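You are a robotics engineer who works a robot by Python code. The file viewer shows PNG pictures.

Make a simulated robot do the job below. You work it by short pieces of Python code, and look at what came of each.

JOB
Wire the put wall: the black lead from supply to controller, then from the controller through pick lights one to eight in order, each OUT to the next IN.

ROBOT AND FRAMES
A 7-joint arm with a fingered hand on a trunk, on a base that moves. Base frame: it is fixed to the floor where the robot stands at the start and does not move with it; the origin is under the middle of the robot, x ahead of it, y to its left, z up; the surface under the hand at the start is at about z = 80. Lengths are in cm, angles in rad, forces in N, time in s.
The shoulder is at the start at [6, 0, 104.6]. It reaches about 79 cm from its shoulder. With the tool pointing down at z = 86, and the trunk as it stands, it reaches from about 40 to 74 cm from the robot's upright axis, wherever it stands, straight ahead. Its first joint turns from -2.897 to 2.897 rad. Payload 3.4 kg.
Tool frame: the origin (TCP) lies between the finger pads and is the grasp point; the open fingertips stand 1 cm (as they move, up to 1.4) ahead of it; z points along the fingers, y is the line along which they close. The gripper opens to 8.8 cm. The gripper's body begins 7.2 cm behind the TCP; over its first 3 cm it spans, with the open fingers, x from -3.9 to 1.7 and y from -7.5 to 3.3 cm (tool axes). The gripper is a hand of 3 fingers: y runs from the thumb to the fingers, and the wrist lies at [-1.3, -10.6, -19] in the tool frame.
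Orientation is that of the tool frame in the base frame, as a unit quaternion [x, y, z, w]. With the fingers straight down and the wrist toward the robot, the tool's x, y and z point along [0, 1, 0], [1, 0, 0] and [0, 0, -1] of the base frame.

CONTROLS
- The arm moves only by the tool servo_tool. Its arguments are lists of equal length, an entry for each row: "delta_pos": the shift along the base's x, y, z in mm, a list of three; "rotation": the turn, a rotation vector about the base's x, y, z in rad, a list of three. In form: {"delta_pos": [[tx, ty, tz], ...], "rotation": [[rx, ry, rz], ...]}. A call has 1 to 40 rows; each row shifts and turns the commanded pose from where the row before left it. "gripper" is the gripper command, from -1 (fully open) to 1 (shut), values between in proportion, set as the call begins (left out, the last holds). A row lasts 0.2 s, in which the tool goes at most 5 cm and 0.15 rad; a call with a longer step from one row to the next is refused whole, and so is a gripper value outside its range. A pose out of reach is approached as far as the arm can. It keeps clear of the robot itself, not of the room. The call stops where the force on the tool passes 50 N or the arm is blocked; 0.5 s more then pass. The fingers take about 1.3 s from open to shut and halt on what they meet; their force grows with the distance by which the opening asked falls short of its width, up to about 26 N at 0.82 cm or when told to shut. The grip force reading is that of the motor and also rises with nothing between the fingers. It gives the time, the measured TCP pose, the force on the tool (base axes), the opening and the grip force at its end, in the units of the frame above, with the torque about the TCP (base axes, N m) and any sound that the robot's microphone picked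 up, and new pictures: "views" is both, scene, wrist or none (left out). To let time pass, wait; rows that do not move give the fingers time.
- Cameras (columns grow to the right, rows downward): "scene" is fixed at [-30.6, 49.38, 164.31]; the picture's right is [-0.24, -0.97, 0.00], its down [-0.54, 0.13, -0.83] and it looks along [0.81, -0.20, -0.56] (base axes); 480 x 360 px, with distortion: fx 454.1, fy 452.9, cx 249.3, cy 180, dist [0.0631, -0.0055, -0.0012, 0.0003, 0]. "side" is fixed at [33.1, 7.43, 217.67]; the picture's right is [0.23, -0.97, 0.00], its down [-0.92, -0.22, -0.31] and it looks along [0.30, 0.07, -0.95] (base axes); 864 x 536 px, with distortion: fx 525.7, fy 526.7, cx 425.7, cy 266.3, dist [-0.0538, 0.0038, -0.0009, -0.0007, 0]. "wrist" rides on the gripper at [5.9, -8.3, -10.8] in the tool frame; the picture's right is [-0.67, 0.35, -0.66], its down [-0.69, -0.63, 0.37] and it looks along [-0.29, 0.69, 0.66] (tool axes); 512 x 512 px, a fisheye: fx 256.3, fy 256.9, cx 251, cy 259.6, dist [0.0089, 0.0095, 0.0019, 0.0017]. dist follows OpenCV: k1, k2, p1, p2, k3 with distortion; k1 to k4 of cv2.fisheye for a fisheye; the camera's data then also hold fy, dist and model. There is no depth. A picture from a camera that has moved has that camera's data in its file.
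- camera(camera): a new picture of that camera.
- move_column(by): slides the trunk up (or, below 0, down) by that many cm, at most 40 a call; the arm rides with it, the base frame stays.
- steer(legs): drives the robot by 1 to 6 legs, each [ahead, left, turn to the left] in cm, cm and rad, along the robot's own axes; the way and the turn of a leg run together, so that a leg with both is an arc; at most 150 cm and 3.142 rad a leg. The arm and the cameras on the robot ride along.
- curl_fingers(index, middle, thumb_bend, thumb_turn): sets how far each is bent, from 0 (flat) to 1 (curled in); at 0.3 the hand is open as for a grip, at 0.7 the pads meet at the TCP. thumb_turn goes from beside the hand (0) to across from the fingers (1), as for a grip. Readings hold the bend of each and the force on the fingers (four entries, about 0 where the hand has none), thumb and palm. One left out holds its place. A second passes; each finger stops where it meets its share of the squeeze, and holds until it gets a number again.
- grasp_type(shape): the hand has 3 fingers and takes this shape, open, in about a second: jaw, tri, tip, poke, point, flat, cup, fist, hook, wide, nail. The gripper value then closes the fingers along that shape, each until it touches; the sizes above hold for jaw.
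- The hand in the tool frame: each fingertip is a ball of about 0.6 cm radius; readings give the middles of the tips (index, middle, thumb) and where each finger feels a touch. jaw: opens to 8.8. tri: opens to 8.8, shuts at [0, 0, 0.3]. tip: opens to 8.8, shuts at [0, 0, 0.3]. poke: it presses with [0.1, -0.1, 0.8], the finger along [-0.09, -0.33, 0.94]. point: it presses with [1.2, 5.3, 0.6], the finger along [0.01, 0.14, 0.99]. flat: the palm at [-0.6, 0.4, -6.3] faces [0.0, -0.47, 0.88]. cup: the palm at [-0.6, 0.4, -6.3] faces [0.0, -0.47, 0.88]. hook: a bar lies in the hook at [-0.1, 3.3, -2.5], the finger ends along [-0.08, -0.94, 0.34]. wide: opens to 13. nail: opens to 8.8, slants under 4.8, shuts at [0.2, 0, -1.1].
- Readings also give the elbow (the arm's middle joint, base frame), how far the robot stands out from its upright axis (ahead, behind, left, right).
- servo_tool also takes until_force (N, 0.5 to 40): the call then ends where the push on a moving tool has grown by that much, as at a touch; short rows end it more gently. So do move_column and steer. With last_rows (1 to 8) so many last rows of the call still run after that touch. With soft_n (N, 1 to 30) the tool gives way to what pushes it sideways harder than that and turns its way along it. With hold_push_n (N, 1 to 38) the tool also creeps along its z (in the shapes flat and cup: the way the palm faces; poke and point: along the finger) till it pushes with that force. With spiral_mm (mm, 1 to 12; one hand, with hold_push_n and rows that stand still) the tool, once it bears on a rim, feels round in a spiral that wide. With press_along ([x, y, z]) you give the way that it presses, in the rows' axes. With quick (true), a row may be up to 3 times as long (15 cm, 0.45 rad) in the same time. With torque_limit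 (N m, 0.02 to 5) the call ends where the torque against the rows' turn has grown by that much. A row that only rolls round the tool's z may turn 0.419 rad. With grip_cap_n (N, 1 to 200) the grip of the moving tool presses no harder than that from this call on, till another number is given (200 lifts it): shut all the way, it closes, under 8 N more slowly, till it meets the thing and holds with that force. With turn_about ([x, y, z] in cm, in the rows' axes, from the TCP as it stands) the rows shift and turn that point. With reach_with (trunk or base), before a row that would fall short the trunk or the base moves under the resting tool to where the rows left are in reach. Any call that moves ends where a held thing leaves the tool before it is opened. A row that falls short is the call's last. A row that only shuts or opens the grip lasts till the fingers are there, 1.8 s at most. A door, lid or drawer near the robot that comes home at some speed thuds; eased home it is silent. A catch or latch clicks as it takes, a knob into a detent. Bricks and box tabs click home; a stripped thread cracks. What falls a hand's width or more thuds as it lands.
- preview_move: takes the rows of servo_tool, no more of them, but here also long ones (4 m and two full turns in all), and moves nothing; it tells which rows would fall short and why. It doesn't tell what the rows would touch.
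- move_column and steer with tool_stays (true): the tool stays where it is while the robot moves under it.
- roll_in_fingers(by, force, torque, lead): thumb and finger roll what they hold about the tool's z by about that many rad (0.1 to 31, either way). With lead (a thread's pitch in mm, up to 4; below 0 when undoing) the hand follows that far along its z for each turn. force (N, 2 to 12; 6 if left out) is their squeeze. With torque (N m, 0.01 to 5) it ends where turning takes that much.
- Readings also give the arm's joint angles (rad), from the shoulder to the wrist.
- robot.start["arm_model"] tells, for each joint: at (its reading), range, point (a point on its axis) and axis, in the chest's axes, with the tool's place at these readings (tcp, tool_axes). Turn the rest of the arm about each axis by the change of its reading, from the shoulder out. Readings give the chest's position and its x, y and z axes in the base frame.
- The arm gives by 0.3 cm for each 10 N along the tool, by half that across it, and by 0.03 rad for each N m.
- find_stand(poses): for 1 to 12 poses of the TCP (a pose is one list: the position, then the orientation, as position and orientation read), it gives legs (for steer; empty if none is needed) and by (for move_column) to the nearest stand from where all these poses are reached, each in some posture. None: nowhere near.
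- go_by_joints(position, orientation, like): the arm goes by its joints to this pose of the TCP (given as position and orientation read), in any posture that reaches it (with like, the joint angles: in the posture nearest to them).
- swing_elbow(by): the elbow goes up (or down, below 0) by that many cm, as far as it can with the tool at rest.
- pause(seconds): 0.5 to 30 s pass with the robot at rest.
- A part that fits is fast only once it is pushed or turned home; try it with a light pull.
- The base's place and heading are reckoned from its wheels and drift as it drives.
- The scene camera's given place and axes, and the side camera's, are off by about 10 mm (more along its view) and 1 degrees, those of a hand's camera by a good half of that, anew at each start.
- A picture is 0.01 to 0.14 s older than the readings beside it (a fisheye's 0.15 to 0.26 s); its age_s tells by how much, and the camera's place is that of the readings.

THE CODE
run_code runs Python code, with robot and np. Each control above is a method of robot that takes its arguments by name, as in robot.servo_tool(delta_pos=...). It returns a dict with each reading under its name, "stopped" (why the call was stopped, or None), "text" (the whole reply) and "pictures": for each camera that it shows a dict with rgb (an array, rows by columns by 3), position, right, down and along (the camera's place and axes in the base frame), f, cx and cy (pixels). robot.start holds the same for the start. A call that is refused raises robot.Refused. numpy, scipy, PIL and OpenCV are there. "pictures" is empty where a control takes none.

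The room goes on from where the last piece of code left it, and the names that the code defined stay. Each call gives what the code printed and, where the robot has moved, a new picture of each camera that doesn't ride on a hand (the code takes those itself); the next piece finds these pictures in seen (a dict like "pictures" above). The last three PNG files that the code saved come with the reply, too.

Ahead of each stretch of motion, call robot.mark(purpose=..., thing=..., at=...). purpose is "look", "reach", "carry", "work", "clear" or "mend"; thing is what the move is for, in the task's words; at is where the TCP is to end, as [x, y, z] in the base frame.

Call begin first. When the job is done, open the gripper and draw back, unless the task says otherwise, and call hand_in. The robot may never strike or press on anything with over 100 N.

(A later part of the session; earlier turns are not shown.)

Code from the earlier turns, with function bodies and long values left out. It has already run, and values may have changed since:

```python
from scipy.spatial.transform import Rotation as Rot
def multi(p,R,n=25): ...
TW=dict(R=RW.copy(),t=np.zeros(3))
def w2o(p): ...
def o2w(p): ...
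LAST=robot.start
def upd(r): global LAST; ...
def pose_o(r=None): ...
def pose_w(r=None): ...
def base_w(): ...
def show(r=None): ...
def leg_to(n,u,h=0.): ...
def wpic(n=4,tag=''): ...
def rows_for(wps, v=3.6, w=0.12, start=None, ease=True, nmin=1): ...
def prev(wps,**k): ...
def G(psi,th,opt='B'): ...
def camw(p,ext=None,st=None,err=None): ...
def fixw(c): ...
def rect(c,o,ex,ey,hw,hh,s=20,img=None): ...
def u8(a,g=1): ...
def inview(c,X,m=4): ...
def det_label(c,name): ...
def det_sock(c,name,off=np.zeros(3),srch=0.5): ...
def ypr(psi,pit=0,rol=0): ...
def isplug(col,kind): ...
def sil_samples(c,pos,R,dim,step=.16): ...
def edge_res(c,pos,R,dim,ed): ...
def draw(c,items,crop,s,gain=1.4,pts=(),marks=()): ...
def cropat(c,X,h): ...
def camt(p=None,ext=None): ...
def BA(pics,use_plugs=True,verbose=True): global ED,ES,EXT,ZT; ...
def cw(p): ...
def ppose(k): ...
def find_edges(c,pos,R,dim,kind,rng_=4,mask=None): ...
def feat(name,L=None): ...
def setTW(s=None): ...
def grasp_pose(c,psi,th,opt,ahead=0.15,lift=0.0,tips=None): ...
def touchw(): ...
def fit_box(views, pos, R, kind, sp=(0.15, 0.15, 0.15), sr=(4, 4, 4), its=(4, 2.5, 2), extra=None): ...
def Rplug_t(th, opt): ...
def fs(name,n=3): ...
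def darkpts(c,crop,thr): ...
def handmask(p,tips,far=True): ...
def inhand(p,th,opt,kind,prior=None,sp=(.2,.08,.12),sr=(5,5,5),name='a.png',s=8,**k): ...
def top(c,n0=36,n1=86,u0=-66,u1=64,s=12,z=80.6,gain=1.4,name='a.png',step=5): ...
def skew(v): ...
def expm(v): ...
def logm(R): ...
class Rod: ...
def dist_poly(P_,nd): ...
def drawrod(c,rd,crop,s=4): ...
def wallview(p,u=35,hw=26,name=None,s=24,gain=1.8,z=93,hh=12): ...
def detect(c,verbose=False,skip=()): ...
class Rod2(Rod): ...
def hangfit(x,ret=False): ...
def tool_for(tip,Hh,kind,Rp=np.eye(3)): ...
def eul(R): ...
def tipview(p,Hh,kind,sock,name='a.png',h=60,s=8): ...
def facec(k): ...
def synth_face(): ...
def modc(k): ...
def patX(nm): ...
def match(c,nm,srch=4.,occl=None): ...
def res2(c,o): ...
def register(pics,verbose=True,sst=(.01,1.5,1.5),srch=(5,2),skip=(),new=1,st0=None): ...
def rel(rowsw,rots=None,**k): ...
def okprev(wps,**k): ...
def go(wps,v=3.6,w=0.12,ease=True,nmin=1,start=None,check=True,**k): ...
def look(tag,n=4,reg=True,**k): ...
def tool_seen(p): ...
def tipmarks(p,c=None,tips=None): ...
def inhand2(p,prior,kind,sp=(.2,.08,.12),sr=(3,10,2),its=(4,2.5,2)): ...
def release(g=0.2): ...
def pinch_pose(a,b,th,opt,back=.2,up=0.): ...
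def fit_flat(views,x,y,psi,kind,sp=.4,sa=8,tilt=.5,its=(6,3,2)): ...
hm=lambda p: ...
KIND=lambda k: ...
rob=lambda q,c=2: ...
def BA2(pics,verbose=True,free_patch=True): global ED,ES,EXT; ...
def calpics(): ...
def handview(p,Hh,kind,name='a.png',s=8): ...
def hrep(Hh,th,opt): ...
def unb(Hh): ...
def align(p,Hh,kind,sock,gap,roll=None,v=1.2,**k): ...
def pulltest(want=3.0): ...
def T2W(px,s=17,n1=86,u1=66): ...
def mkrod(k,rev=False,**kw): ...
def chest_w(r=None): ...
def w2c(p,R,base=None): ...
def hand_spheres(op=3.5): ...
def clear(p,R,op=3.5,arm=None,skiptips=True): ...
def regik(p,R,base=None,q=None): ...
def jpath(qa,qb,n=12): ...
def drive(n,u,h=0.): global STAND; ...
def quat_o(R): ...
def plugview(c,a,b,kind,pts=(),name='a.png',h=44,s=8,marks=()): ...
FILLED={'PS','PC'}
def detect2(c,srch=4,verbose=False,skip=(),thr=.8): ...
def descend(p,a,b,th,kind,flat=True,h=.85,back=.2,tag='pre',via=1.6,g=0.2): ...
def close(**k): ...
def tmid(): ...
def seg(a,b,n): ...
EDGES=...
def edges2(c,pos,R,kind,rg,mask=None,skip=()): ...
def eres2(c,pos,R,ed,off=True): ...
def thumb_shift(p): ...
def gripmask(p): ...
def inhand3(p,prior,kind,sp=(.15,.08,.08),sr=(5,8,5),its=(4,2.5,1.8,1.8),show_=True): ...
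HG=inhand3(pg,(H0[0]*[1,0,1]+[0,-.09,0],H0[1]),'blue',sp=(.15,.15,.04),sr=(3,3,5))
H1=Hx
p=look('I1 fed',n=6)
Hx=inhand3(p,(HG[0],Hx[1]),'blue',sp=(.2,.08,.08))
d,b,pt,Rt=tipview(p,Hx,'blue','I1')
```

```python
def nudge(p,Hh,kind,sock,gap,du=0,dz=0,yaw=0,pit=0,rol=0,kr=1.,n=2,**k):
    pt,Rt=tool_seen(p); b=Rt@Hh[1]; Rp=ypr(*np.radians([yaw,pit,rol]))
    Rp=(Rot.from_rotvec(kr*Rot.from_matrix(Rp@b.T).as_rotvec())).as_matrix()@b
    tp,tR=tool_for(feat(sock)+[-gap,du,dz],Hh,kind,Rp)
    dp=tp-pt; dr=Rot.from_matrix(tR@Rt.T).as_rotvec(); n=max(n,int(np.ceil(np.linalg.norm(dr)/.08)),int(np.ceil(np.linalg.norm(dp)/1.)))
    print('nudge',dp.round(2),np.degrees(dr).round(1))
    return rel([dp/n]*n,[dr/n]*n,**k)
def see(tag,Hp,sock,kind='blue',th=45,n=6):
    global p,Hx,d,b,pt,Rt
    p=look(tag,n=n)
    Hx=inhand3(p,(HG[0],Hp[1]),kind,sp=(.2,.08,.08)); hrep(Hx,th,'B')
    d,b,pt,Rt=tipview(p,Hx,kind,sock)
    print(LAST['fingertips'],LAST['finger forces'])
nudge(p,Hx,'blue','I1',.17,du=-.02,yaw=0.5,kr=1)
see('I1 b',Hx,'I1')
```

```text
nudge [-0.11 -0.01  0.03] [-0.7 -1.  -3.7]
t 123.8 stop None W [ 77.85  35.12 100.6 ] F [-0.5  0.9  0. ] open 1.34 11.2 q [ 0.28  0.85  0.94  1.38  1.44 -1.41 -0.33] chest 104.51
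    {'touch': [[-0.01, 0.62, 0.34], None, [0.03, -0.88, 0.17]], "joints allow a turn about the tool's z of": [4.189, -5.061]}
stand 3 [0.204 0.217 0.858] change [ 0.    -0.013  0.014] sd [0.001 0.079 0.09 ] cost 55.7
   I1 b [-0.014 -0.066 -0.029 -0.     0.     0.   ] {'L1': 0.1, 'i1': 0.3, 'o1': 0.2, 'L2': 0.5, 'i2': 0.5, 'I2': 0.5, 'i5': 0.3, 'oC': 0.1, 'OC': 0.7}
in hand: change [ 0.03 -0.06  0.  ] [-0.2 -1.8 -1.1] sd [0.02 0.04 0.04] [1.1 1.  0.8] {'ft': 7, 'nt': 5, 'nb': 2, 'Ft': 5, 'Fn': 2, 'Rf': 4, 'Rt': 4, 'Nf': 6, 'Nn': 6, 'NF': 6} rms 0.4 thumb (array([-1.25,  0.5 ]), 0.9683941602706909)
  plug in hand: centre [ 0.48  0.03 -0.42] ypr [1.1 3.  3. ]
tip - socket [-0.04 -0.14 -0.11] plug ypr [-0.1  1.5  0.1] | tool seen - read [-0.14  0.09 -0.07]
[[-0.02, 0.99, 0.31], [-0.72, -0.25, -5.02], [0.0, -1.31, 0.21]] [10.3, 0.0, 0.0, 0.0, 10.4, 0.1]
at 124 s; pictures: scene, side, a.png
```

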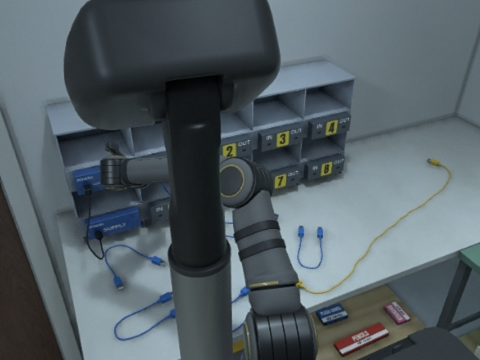

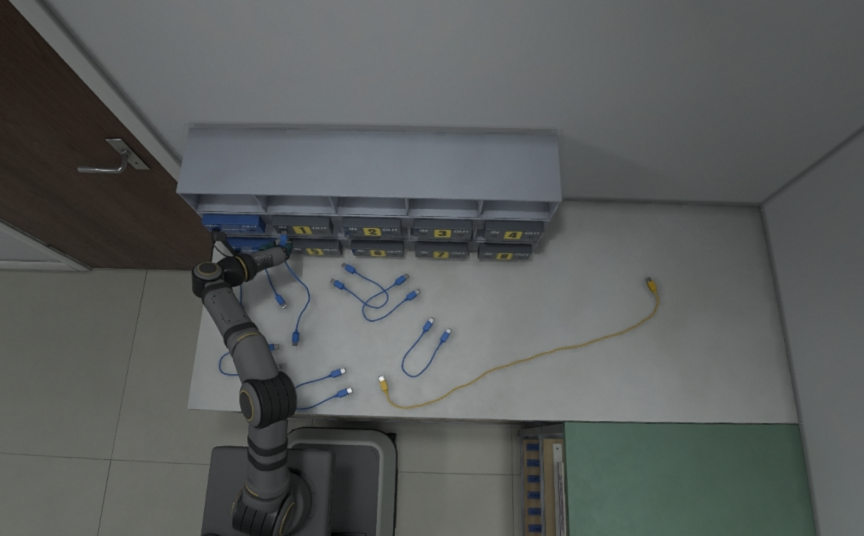

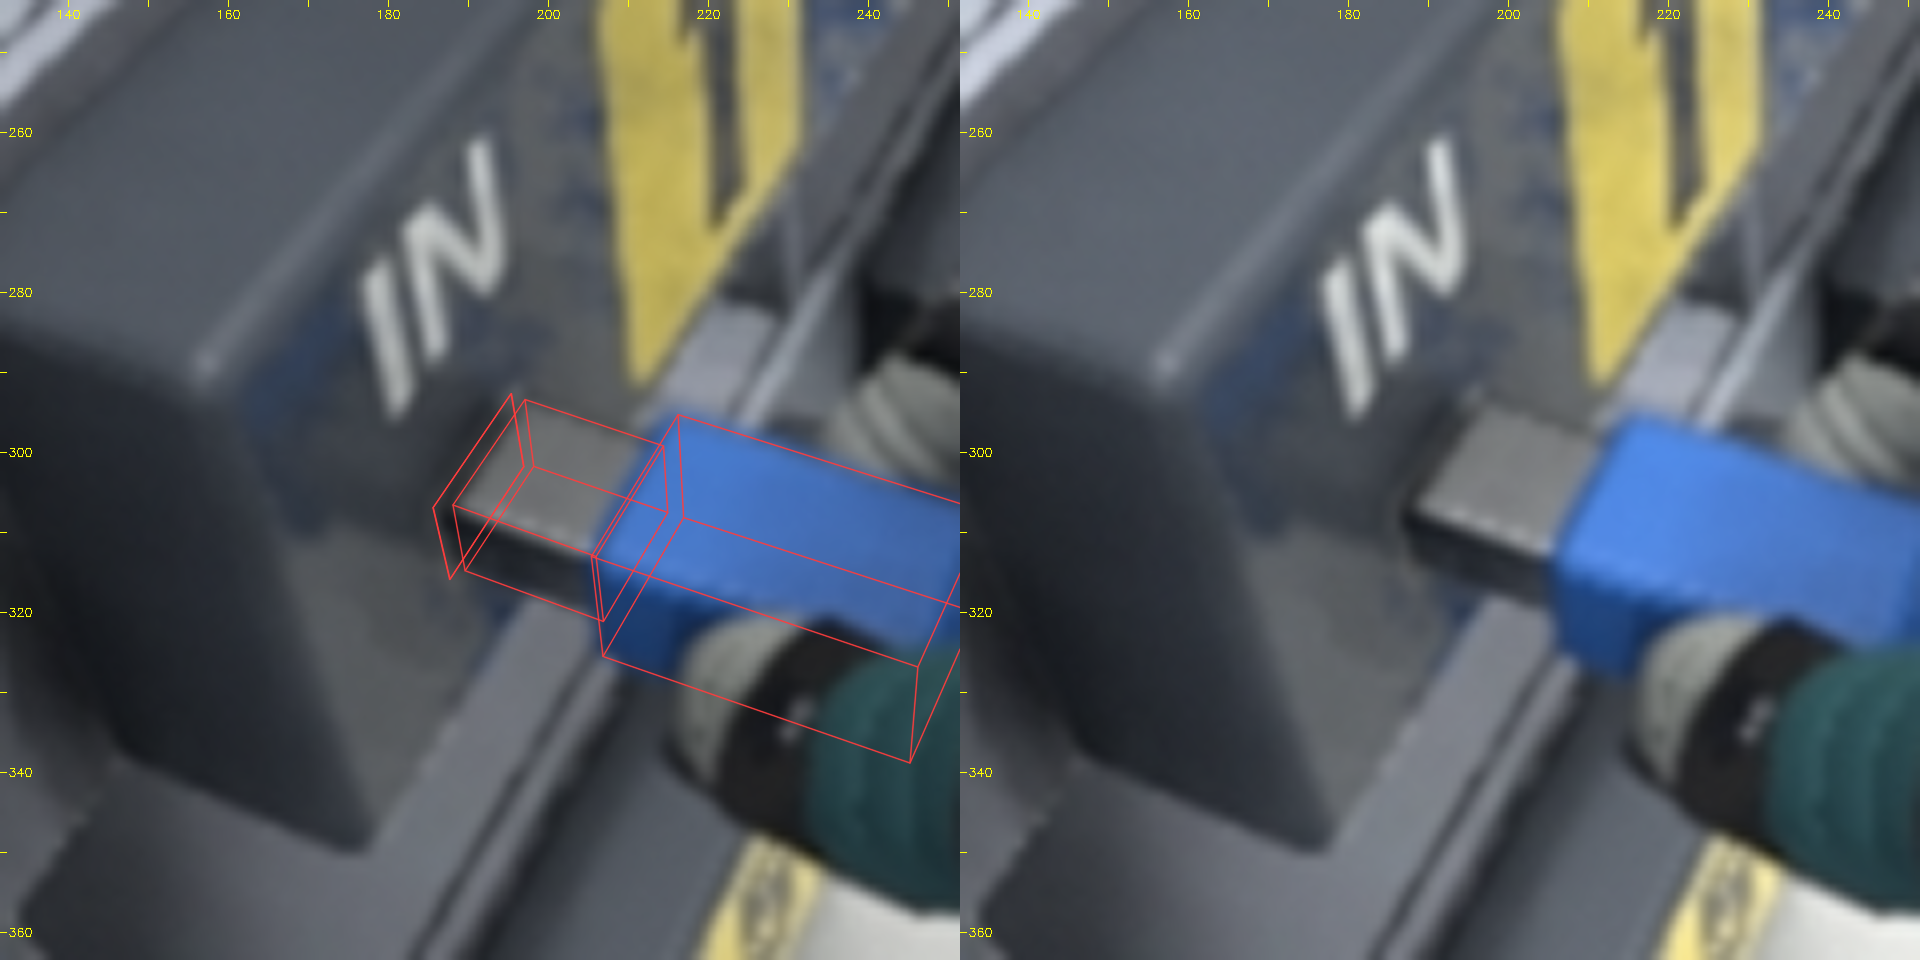

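```python
r=rel([[.06,.05,.06]]+[[.1,0,0]]*7,until_force=4.5)
see('I1 fed2',Hx,'I1')
```

```text
t 125.8 stop stopped in row 6: the force on the tool changed by as much as was asked; the commanded pose now lies on the row's line, as far along as the tool got W [ 78.17  35.24 100.64] F [-0.9 -0.8  0.2] open 1.33 11.3 q [ 0.28  0.86  0.94  1.36  1.43 -1.41 -0.34] chest 104.51
    {'touch': [[0.03, 0.71, 0.25], None, [0.07, -0.89, 0.22]], "joints allow a turn about the tool's z of": [4.189, -5.061], 'stopped in row 6': "the force on the tool changed by as much as was asked; the commanded pose now lies on the row's line, as far along as the tool got"}
stand 3 [0.205 0.232 0.84 ] change [ 0.     0.015 -0.019] sd [0.001 0.08  0.091] cost 49.8
   I1 fed2 [ 0.026 -0.044  0.068 -0.001  0.    -0.001] {'L1': 0.0, 'i1': 0.3, 'o1': 0.3, 'O1': 2.0, 'L2': 0.3, 'i2': 0.5, 'I2': 0.6, 'i5': 0.2, 'oC': 0.1, 'OC': 0.5}
in hand: change [ 0.   -0.05  0.02] [-2.3  2.7 -0.7] sd [0.02 0.04 0.04] [1.1 1.1 0.9] {'ft': 8, 'nt': 5, 'nb': 1, 'Ft': 9, 'Fn': 3, 'Rf': 4, 'Rt': 3, 'Nf': 4, 'Nn': 6, 'NF': 1} rms 0.31 thumb (array([-1.5, -0.5]), 0.9660153985023499)
  plug in hand: centre [ 0.45  0.03 -0.4 ] ypr [0.4 0.3 0.7]
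tip - socket [ 0.21 -0.13 -0.14] plug ypr [-1.  -1.  -2.2] | tool seen - read [-0.16 -0.01 -0.05]
[[-0.02, 0.99, 0.31], [-0.72, -0.25, -5.02], [0.06, -1.33, 0.22]] [9.2, 0.0, 0.0, 0.0, 9.2, 0.1]
at 126 s; pictures: scene, side, a.png
```

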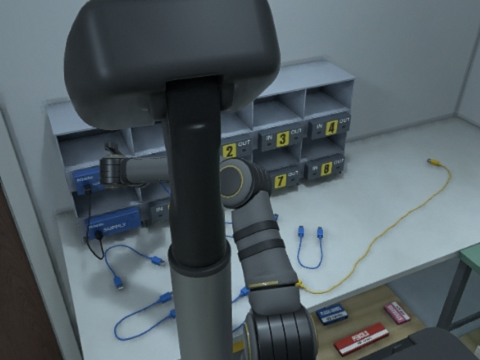

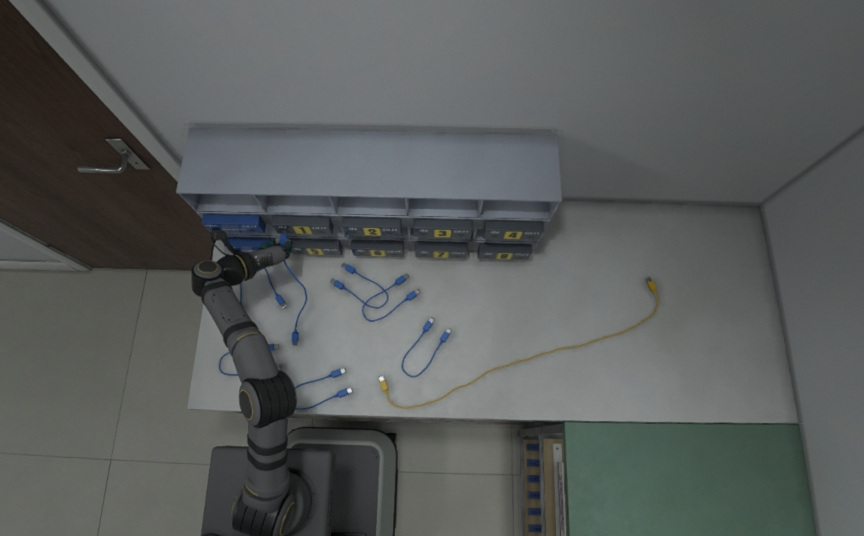

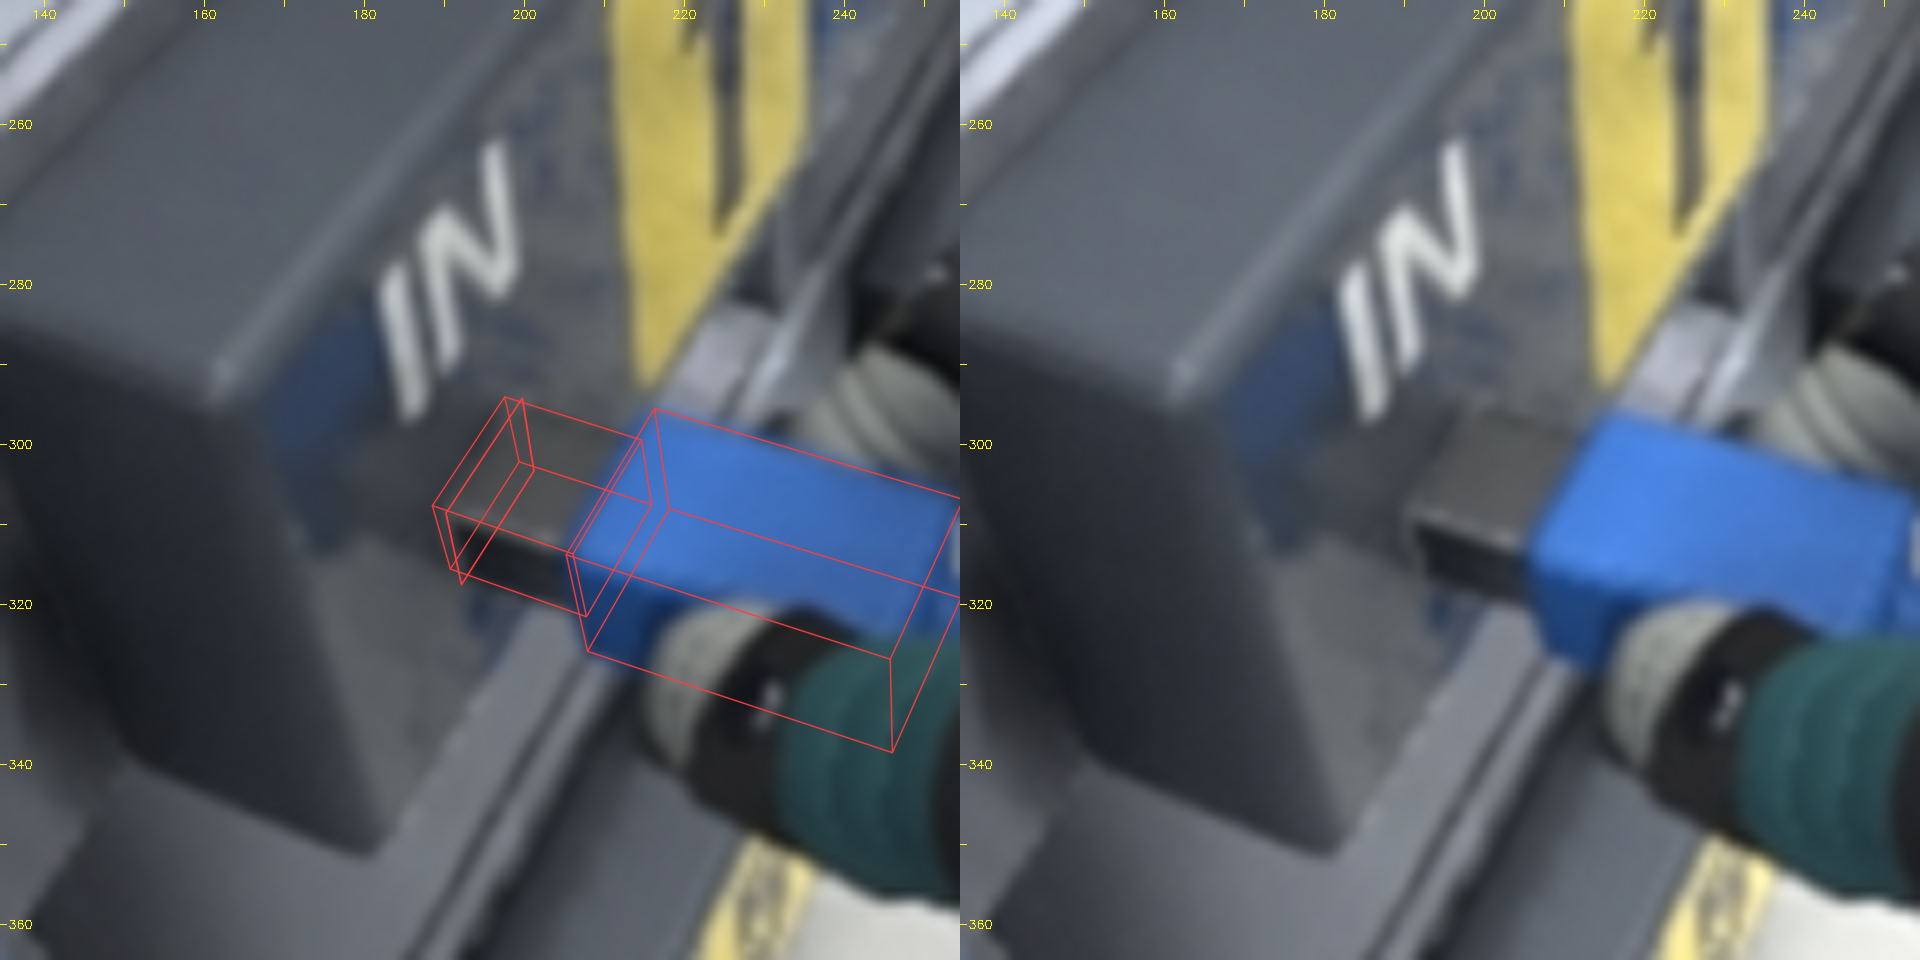

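```python
r=rel([[.12,0,0]]*14,until_force=9)
see('I1 push',Hx,'I1')
```

```text
t 128.4 stop stopped in row 11: the force on the tool changed by as much as was asked; the commanded pose now lies on the row's line, as far along as the tool got W [ 78.79  35.05 100.71] F [-4.3 -0.1  0.6] open 1.35 11.8 q [ 0.25  0.88  0.93  1.31  1.43 -1.41 -0.37] chest 104.51
    {'touch': [[-0.03, 0.62, 0.33], None, [0.02, -0.92, 0.23]], "joints allow a turn about the tool's z of": [1.222, -4.363], 'stopped in row 11': "the force on the tool changed by as much as was asked; the commanded pose now lies on the row's line, as far along as the tool got"}
stand 3 [0.205 0.235 0.812] change [ 0.     0.003 -0.028] sd [0.001 0.08  0.091] cost 47.6
   I1 push [ 0.024  0.046  0.039  0.    -0.001  0.   ] {'L1': 0.2, 'i1': 0.3, 'o1': 0.3, 'L2': 0.2, 'i2': 0.6, 'i5': 0.3, 'oC': 0.2, 'OC': 0.6}
in hand: change [-0.13 -0.05  0.02] [-0.1  0.8  1. ] sd [0.02 0.04 0.05] [1.3 1.  0.9] {'ft': 7, 'nt': 6, 'nb': 0, 'Ft': 9, 'Fn': 3, 'Rf': 4, 'Rt': 3, 'Nf': 1, 'Nn': 2, 'NF': 3} rms 0.39 thumb (array([-0.5,  0.5]), 0.9672864079475403)
  plug in hand: centre [ 0.32  0.03 -0.41] ypr [ 1.4 -0.4  0.6]
tip - socket [ 0.74 -0.11 -0.13] plug ypr [-0.1 -2.  -2.3] | tool seen - read [-0.13  0.14 -0.06]
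[[-0.02, 0.99, 0.31], [-0.72, -0.25, -5.02], [0.0, -1.3, 0.18]] [10.1, 0.0, 0.0, 0.0, 10.2, 0.0]
at 128 s; pictures: scene, side, a.png
```

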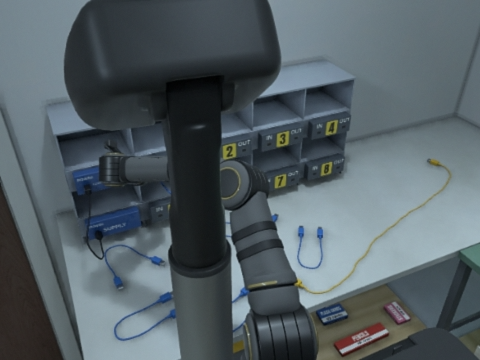

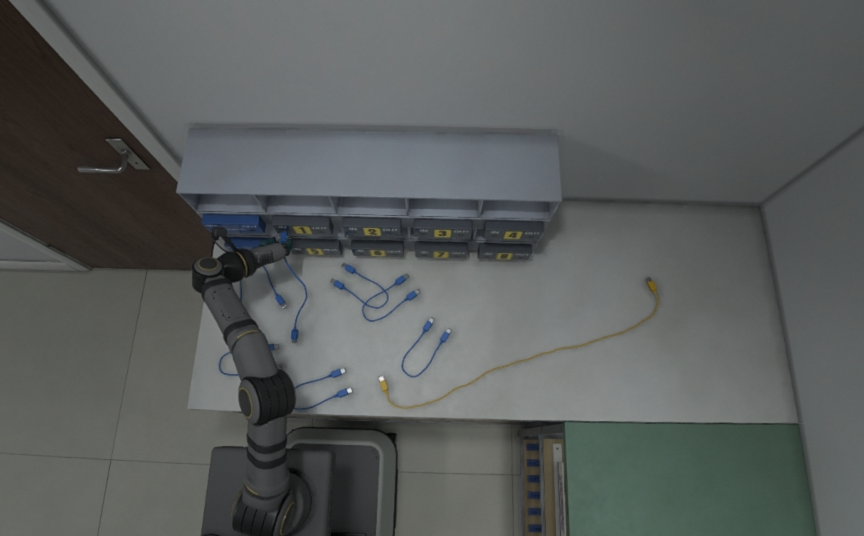

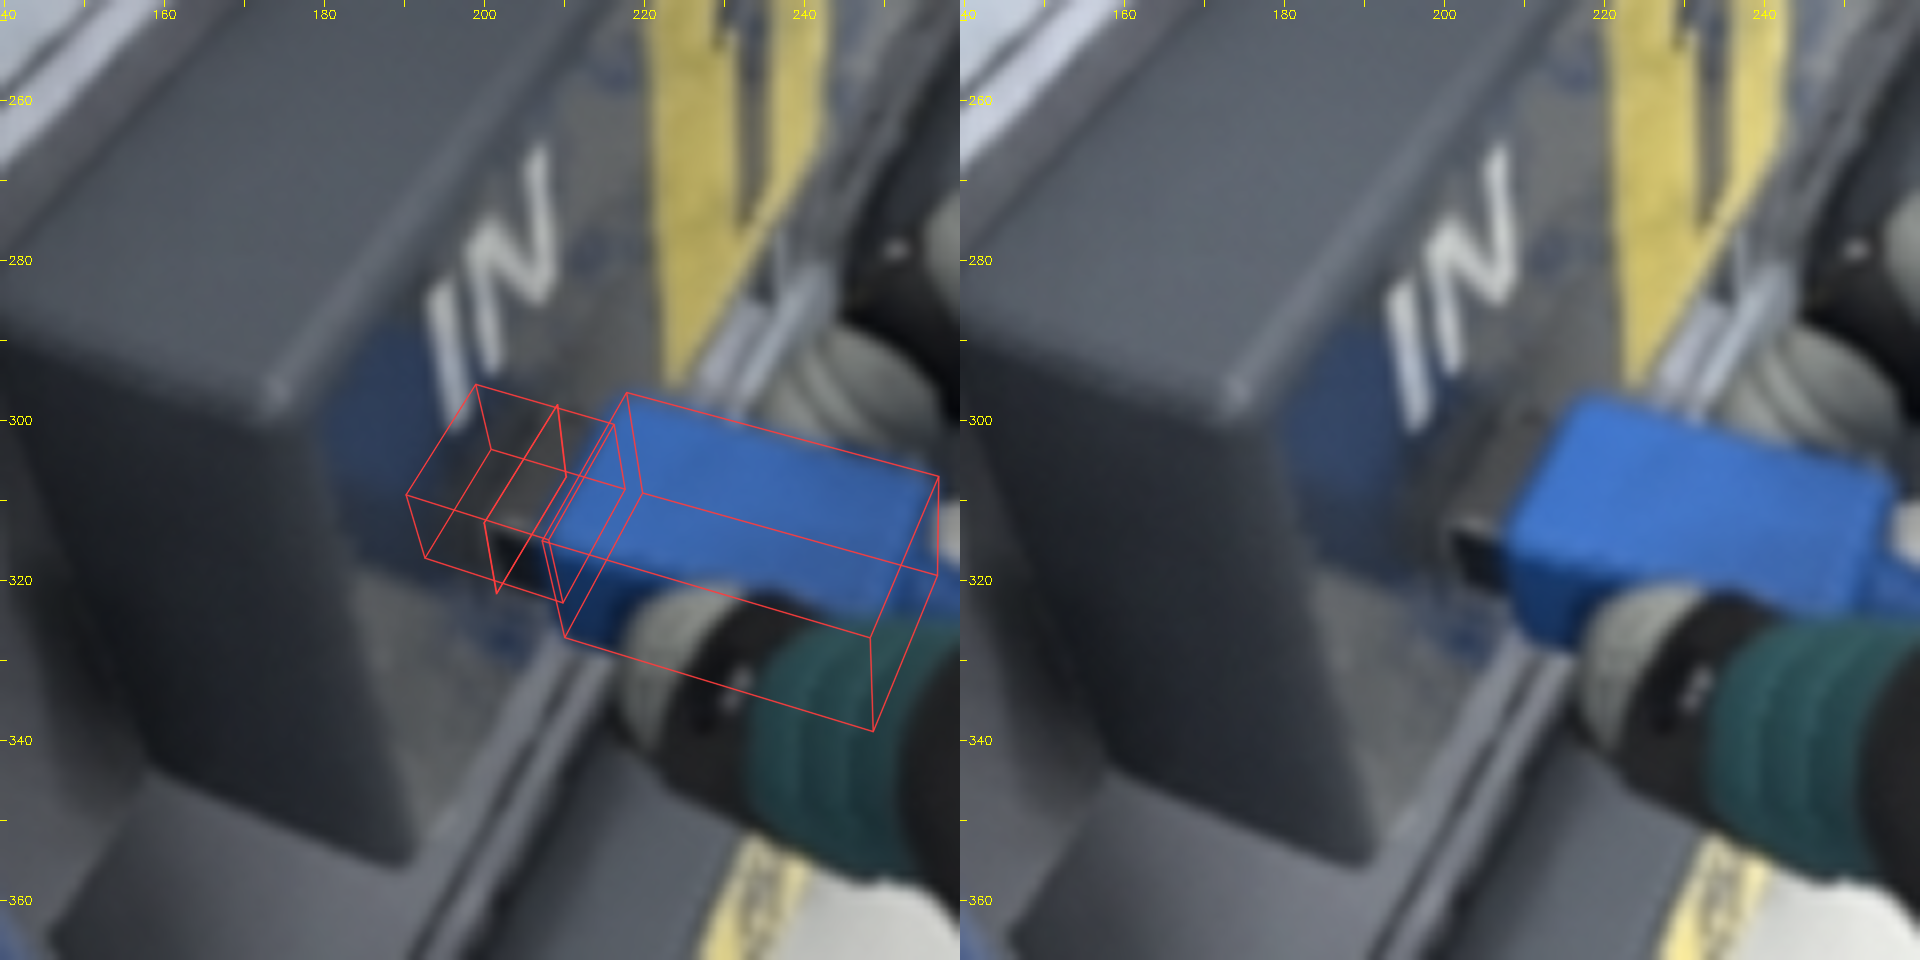

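```python
r=rel([[.12,0,0]]*13,until_force=12,grip_cap_n=200)
see('I1 home',Hx,'I1')
```

```text
t 130.6 stop stopped in row 8: the force on the tool changed by as much as was asked; the commanded pose now lies on the row's line, as far along as the tool got W [ 79.01  35.1  100.72] F [-7.9  0.4 -0.8] open 1.1 26.4 q [ 0.25  0.89  0.92  1.29  1.44 -1.41 -0.38] chest 104.49
    {'touch': [[-0.05, 0.77, 0.28], None, [0.01, -0.76, 0.21]], "joints allow a turn about the tool's z of": [1.222, -4.189], 'stopped in row 8': "the force on the tool changed by as much as was asked; the commanded pose now lies on the row's line, as far along as the tool got"}
stand 3 [0.205 0.246 0.796] change [ 0.     0.01  -0.016] sd [0.001 0.08  0.092] cost 48.0
   I1 home [-0.021 -0.016 -0.012  0.001 -0.002 -0.   ] {'L1': 0.3, 'i1': 0.2, 'o1': 0.2, 'L2': 0.5, 'i2': 0.6, 'I2': 1.8, 'i5': 0.3, 'oC': 0.3, 'OC': 0.5}
in hand: change [-0.18 -0.06  0.  ] [-0.4 -1.3  2. ] sd [0.02 0.04 0.05] [1.4 1.3 1.1] {'ft': 8, 'nt': 4, 'nb': 0, 'Ft': 8, 'Fn': 4, 'Rf': 4, 'Rt': 3, 'Nf': 0, 'Nn': 1, 'NF': 0} rms 0.34 thumb (array([ 1.25, -1.5 ]), 0.9672520756721497)
  plug in hand: centre [ 0.27  0.02 -0.42] ypr [3.5 0.9 0.2]
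tip - socket [ 0.88 -0.08 -0.05] plug ypr [ 1.9 -1.1 -2.6] | tool seen - read [-0.14  0.06 -0.02]
[[-0.02, 0.99, 0.31], [-0.75, -0.17, -4.92], [-0.07, -1.14, 0.27]] [23.0, 0.0, 0.0, 0.0, 24.0, 0.0]
at 131 s; pictures: scene, side, a.png
```

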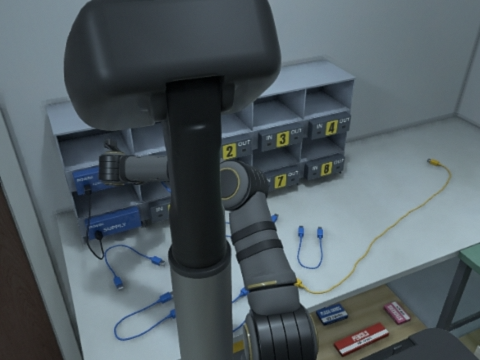

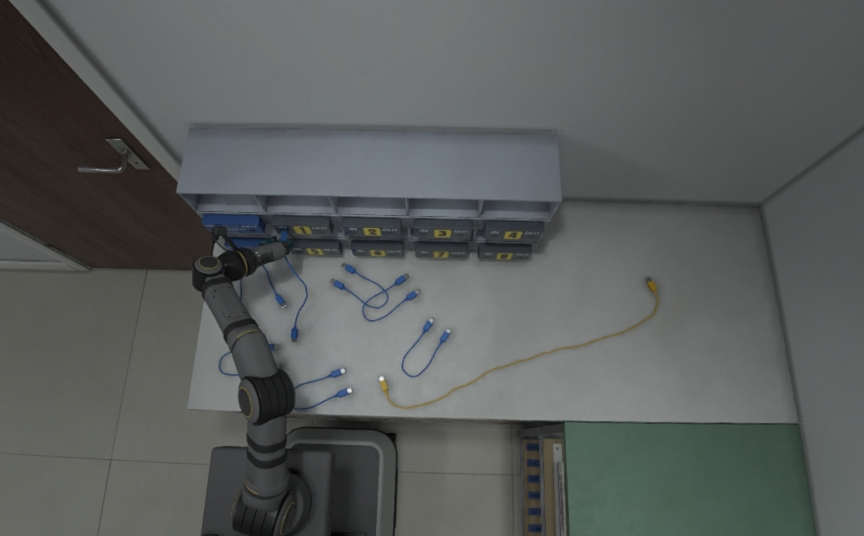

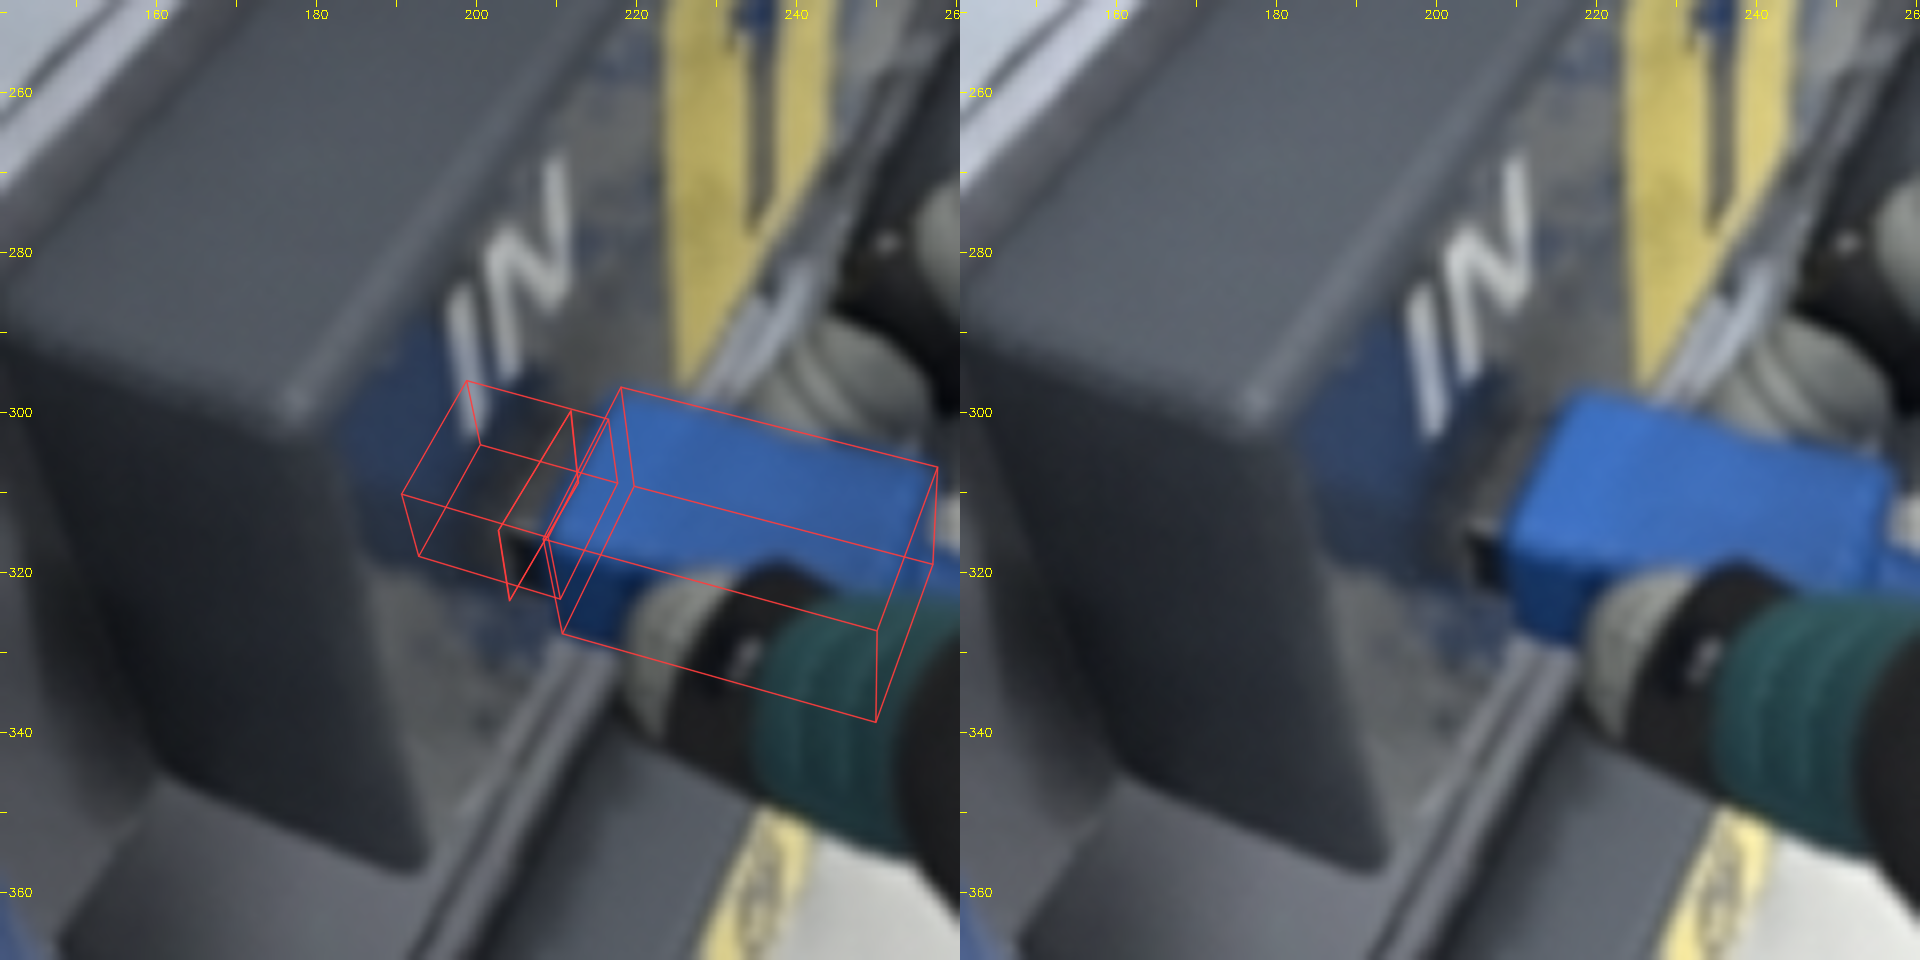

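```python
r=rel([[.12,0,0]]*11,until_force=15)
see('I1 home2',Hx,'I1')
```

```text
t 133.2 stop None W [ 79.72  35.15 100.83] F [-22.3   2.7  -1.8] open 1.09 26.4 q [ 0.22  0.92  0.91  1.22  1.43 -1.41 -0.41] chest 104.39
    {'touch': [[-0.01, 0.74, 0.3], None, [-0.38, -0.8, 0.04]], "joints allow a turn about the tool's z of": [0.873, -4.014], 'heard': 'snap'}
stand 3 [0.205 0.254 0.814] change [0.    0.008 0.018] sd [0.001 0.081 0.093] cost 46.5
   I1 home2 [-0.064 -0.021 -0.133  0.001 -0.002  0.   ] {'L1': 0.4, 'i1': 0.3, 'o1': 0.4, 'L2': 0.3, 'i5': 0.3, 'oC': 0.3, 'OC': 0.6}
in hand: change [-0.16 -0.03 -0.03] [-1.1 -1.4 -1. ] sd [0.03 0.04 0.06] [1.1 1.8 1.4] {'ft': 8, 'nt': 4, 'nb': 3, 'Ft': 4, 'Fn': 0, 'Rf': 0, 'Rt': 0, 'Nf': 2, 'Nn': 0, 'NF': 6} rms 0.37 thumb (array([6.  , 0.25]), 0.9507790803909302)
  plug in hand: centre [ 0.29  0.05 -0.45] ypr [ 2.4  2.3 -0.9]
tip - socket [ 1.61 -0.    0.1 ] plug ypr [ 0.7  0.5 -3.9] | tool seen - read [-0.14  0.14 -0.02]
[[-0.02, 0.99, 0.31], [-0.75, -0.17, -4.92], [-0.47, -1.08, 0.12]] [25.3, 0.1, 0.0, 0.0, 28.8, 0.0]
at 133 s; pictures: scene, side, a.png
```

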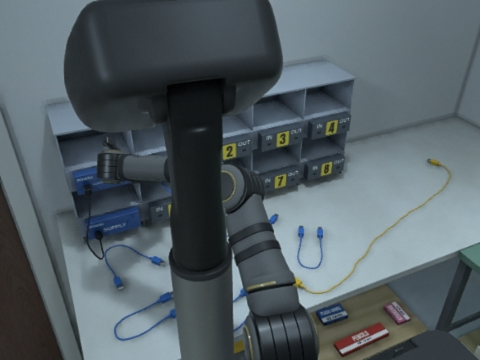

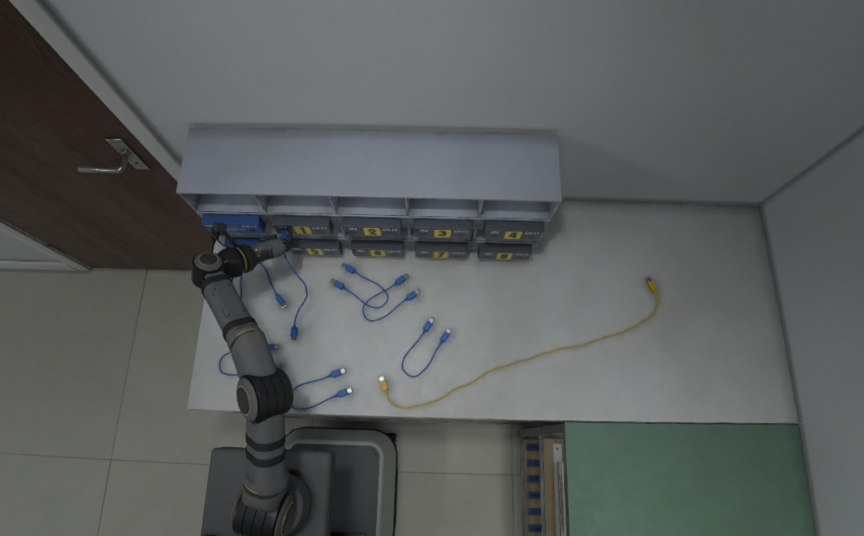

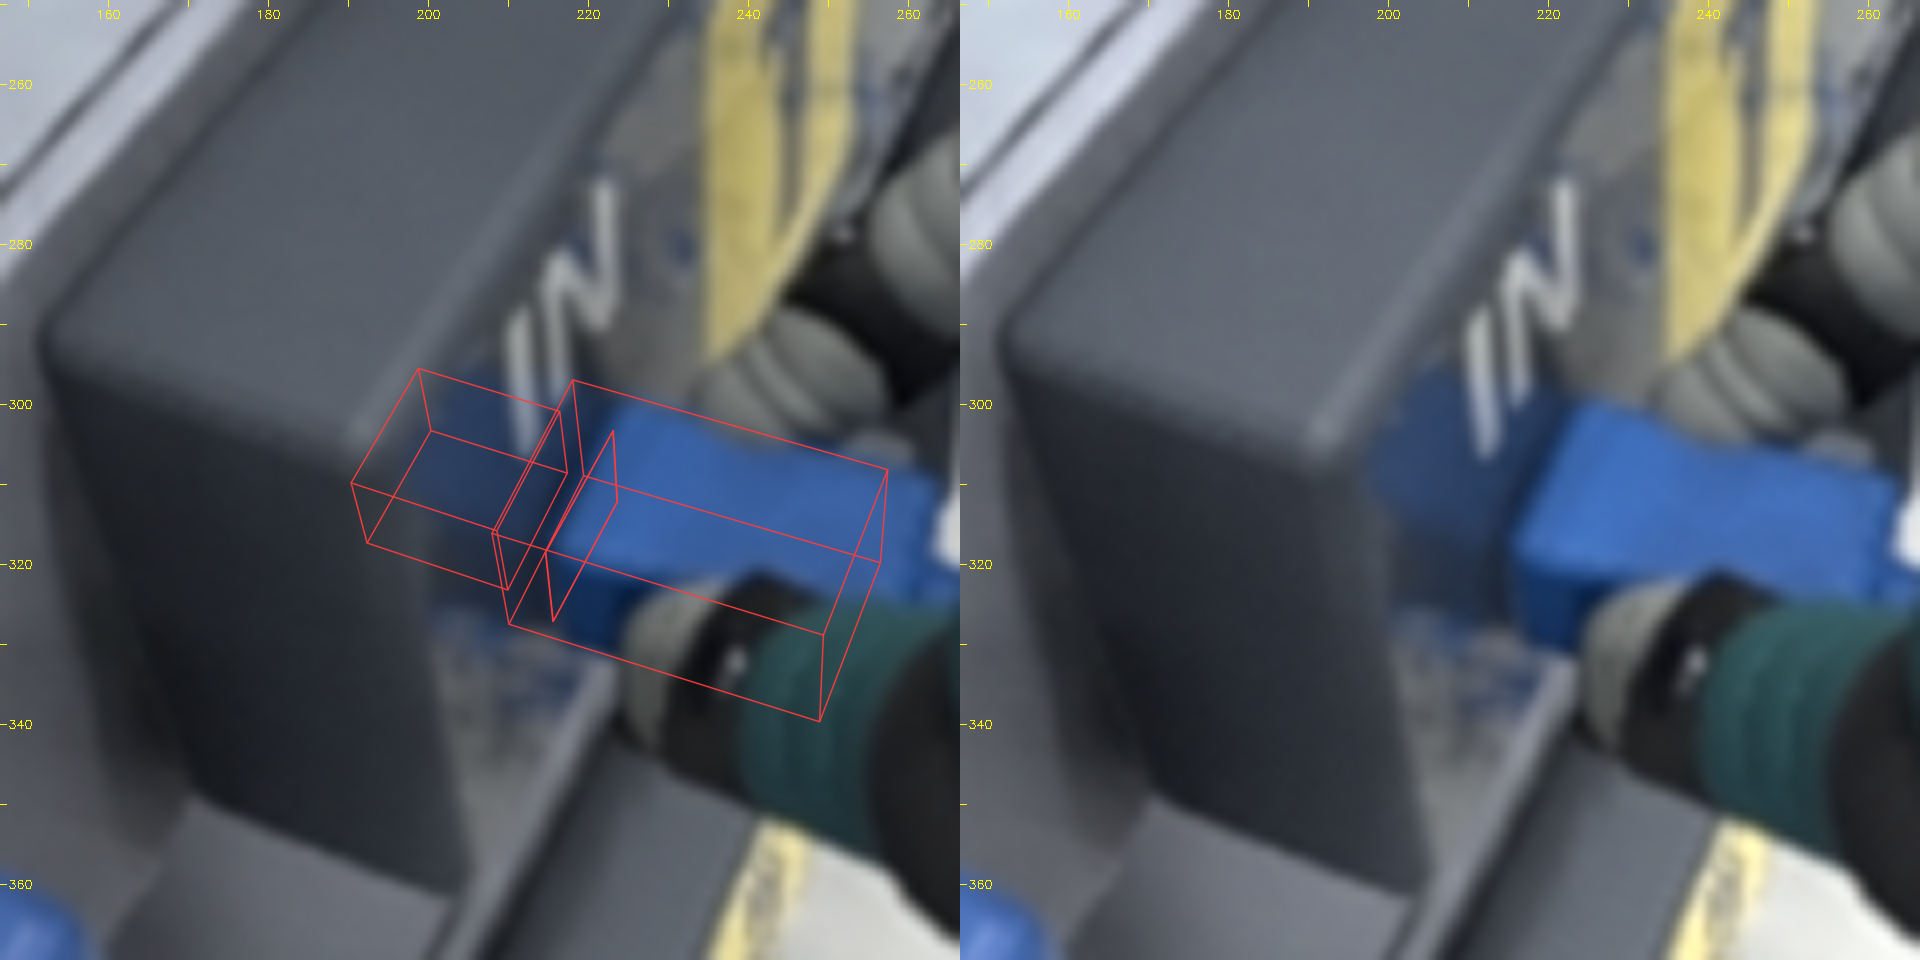

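```python
def pulltest(want=3.0):
    F=(TW['R'].T@np.array(LAST.get('mean force',LAST['contact_force'])))[0]; d=(want-F)/(19. if F<-12 else 16.)
    for it in range(2):
        r=rel([[-d*.4,0,0],[-d*.35,0,0],[-d*.25,0,0],[0,0,0],[0,0,0]])
        F=(TW['R'].T@np.array(r['mean force'])); print('PULL',round(d,2),F.round(1),r.get('heard'))
        if F[0]>want-1.2: break
        d=(want-F[0])/16.
    return F[0]
pulltest()
FILLED.add('I1')
see('I1 pulled',Hx,'I1')
```

```text
t 134.3 stop None W [ 79.42  35.17 100.79] F [4.5 1.9 2.4] open 1.09 25.4 q [ 0.24  0.89  0.92  1.28  1.43 -1.4  -0.38] chest 104.43
    {'mean force': [2.27, 3.23, 1.97], 'touch': [[0.17, 0.82, 0.33], None, [-0.17, -0.81, 0.09]], "joints allow a turn about the tool's z of": [1.047, -4.189]}
PULL 1.33 [2.9 2.7 2. ] None
stand 3 [0.205 0.239 0.837] change [-0.    -0.015  0.023] sd [0.001 0.081 0.093] cost 42.2
   I1 pulled [ 0.016  0.067 -0.06   0.001 -0.003  0.   ] {'L1': 0.3, 'i1': 0.3, 'o1': 0.3, 'L2': 0.3, 'i2': 0.5, 'I2': 0.3, 'i5': 0.4, 'oC': 0.2, 'OC': 0.7}
in hand: change [ 0.17 -0.01  0.01] [ 0.5  0.2 -1.1] sd [0.03 0.04 0.06] [1.1 2.8 2.1] {'ft': 7, 'nt': 5, 'nb': 2, 'Ft': 3, 'Fn': 0, 'Rf': 0, 'Rt': 0, 'Nf': 1, 'Nn': 0, 'NF': 1} rms 0.25 thumb (array([ 3.5 , -0.75]), 0.9596900343894958)
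  plug in hand: centre [ 0.62  0.08 -0.41] ypr [ 1.4  2.1 -0.3]
tip - socket [ 1.67 -0.04  0.05] plug ypr [ 0.1  0.8 -3.4] | tool seen - read [-0.14  0.07 -0.08]
[[0.09, 0.97, 0.23], [-0.75, -0.17, -4.92], [-0.19, -1.06, 0.06]] [23.6, 0.0, 0.0, 0.0, 25.7, 0.1]
at 134 s; pictures: scene, side, a.png
```

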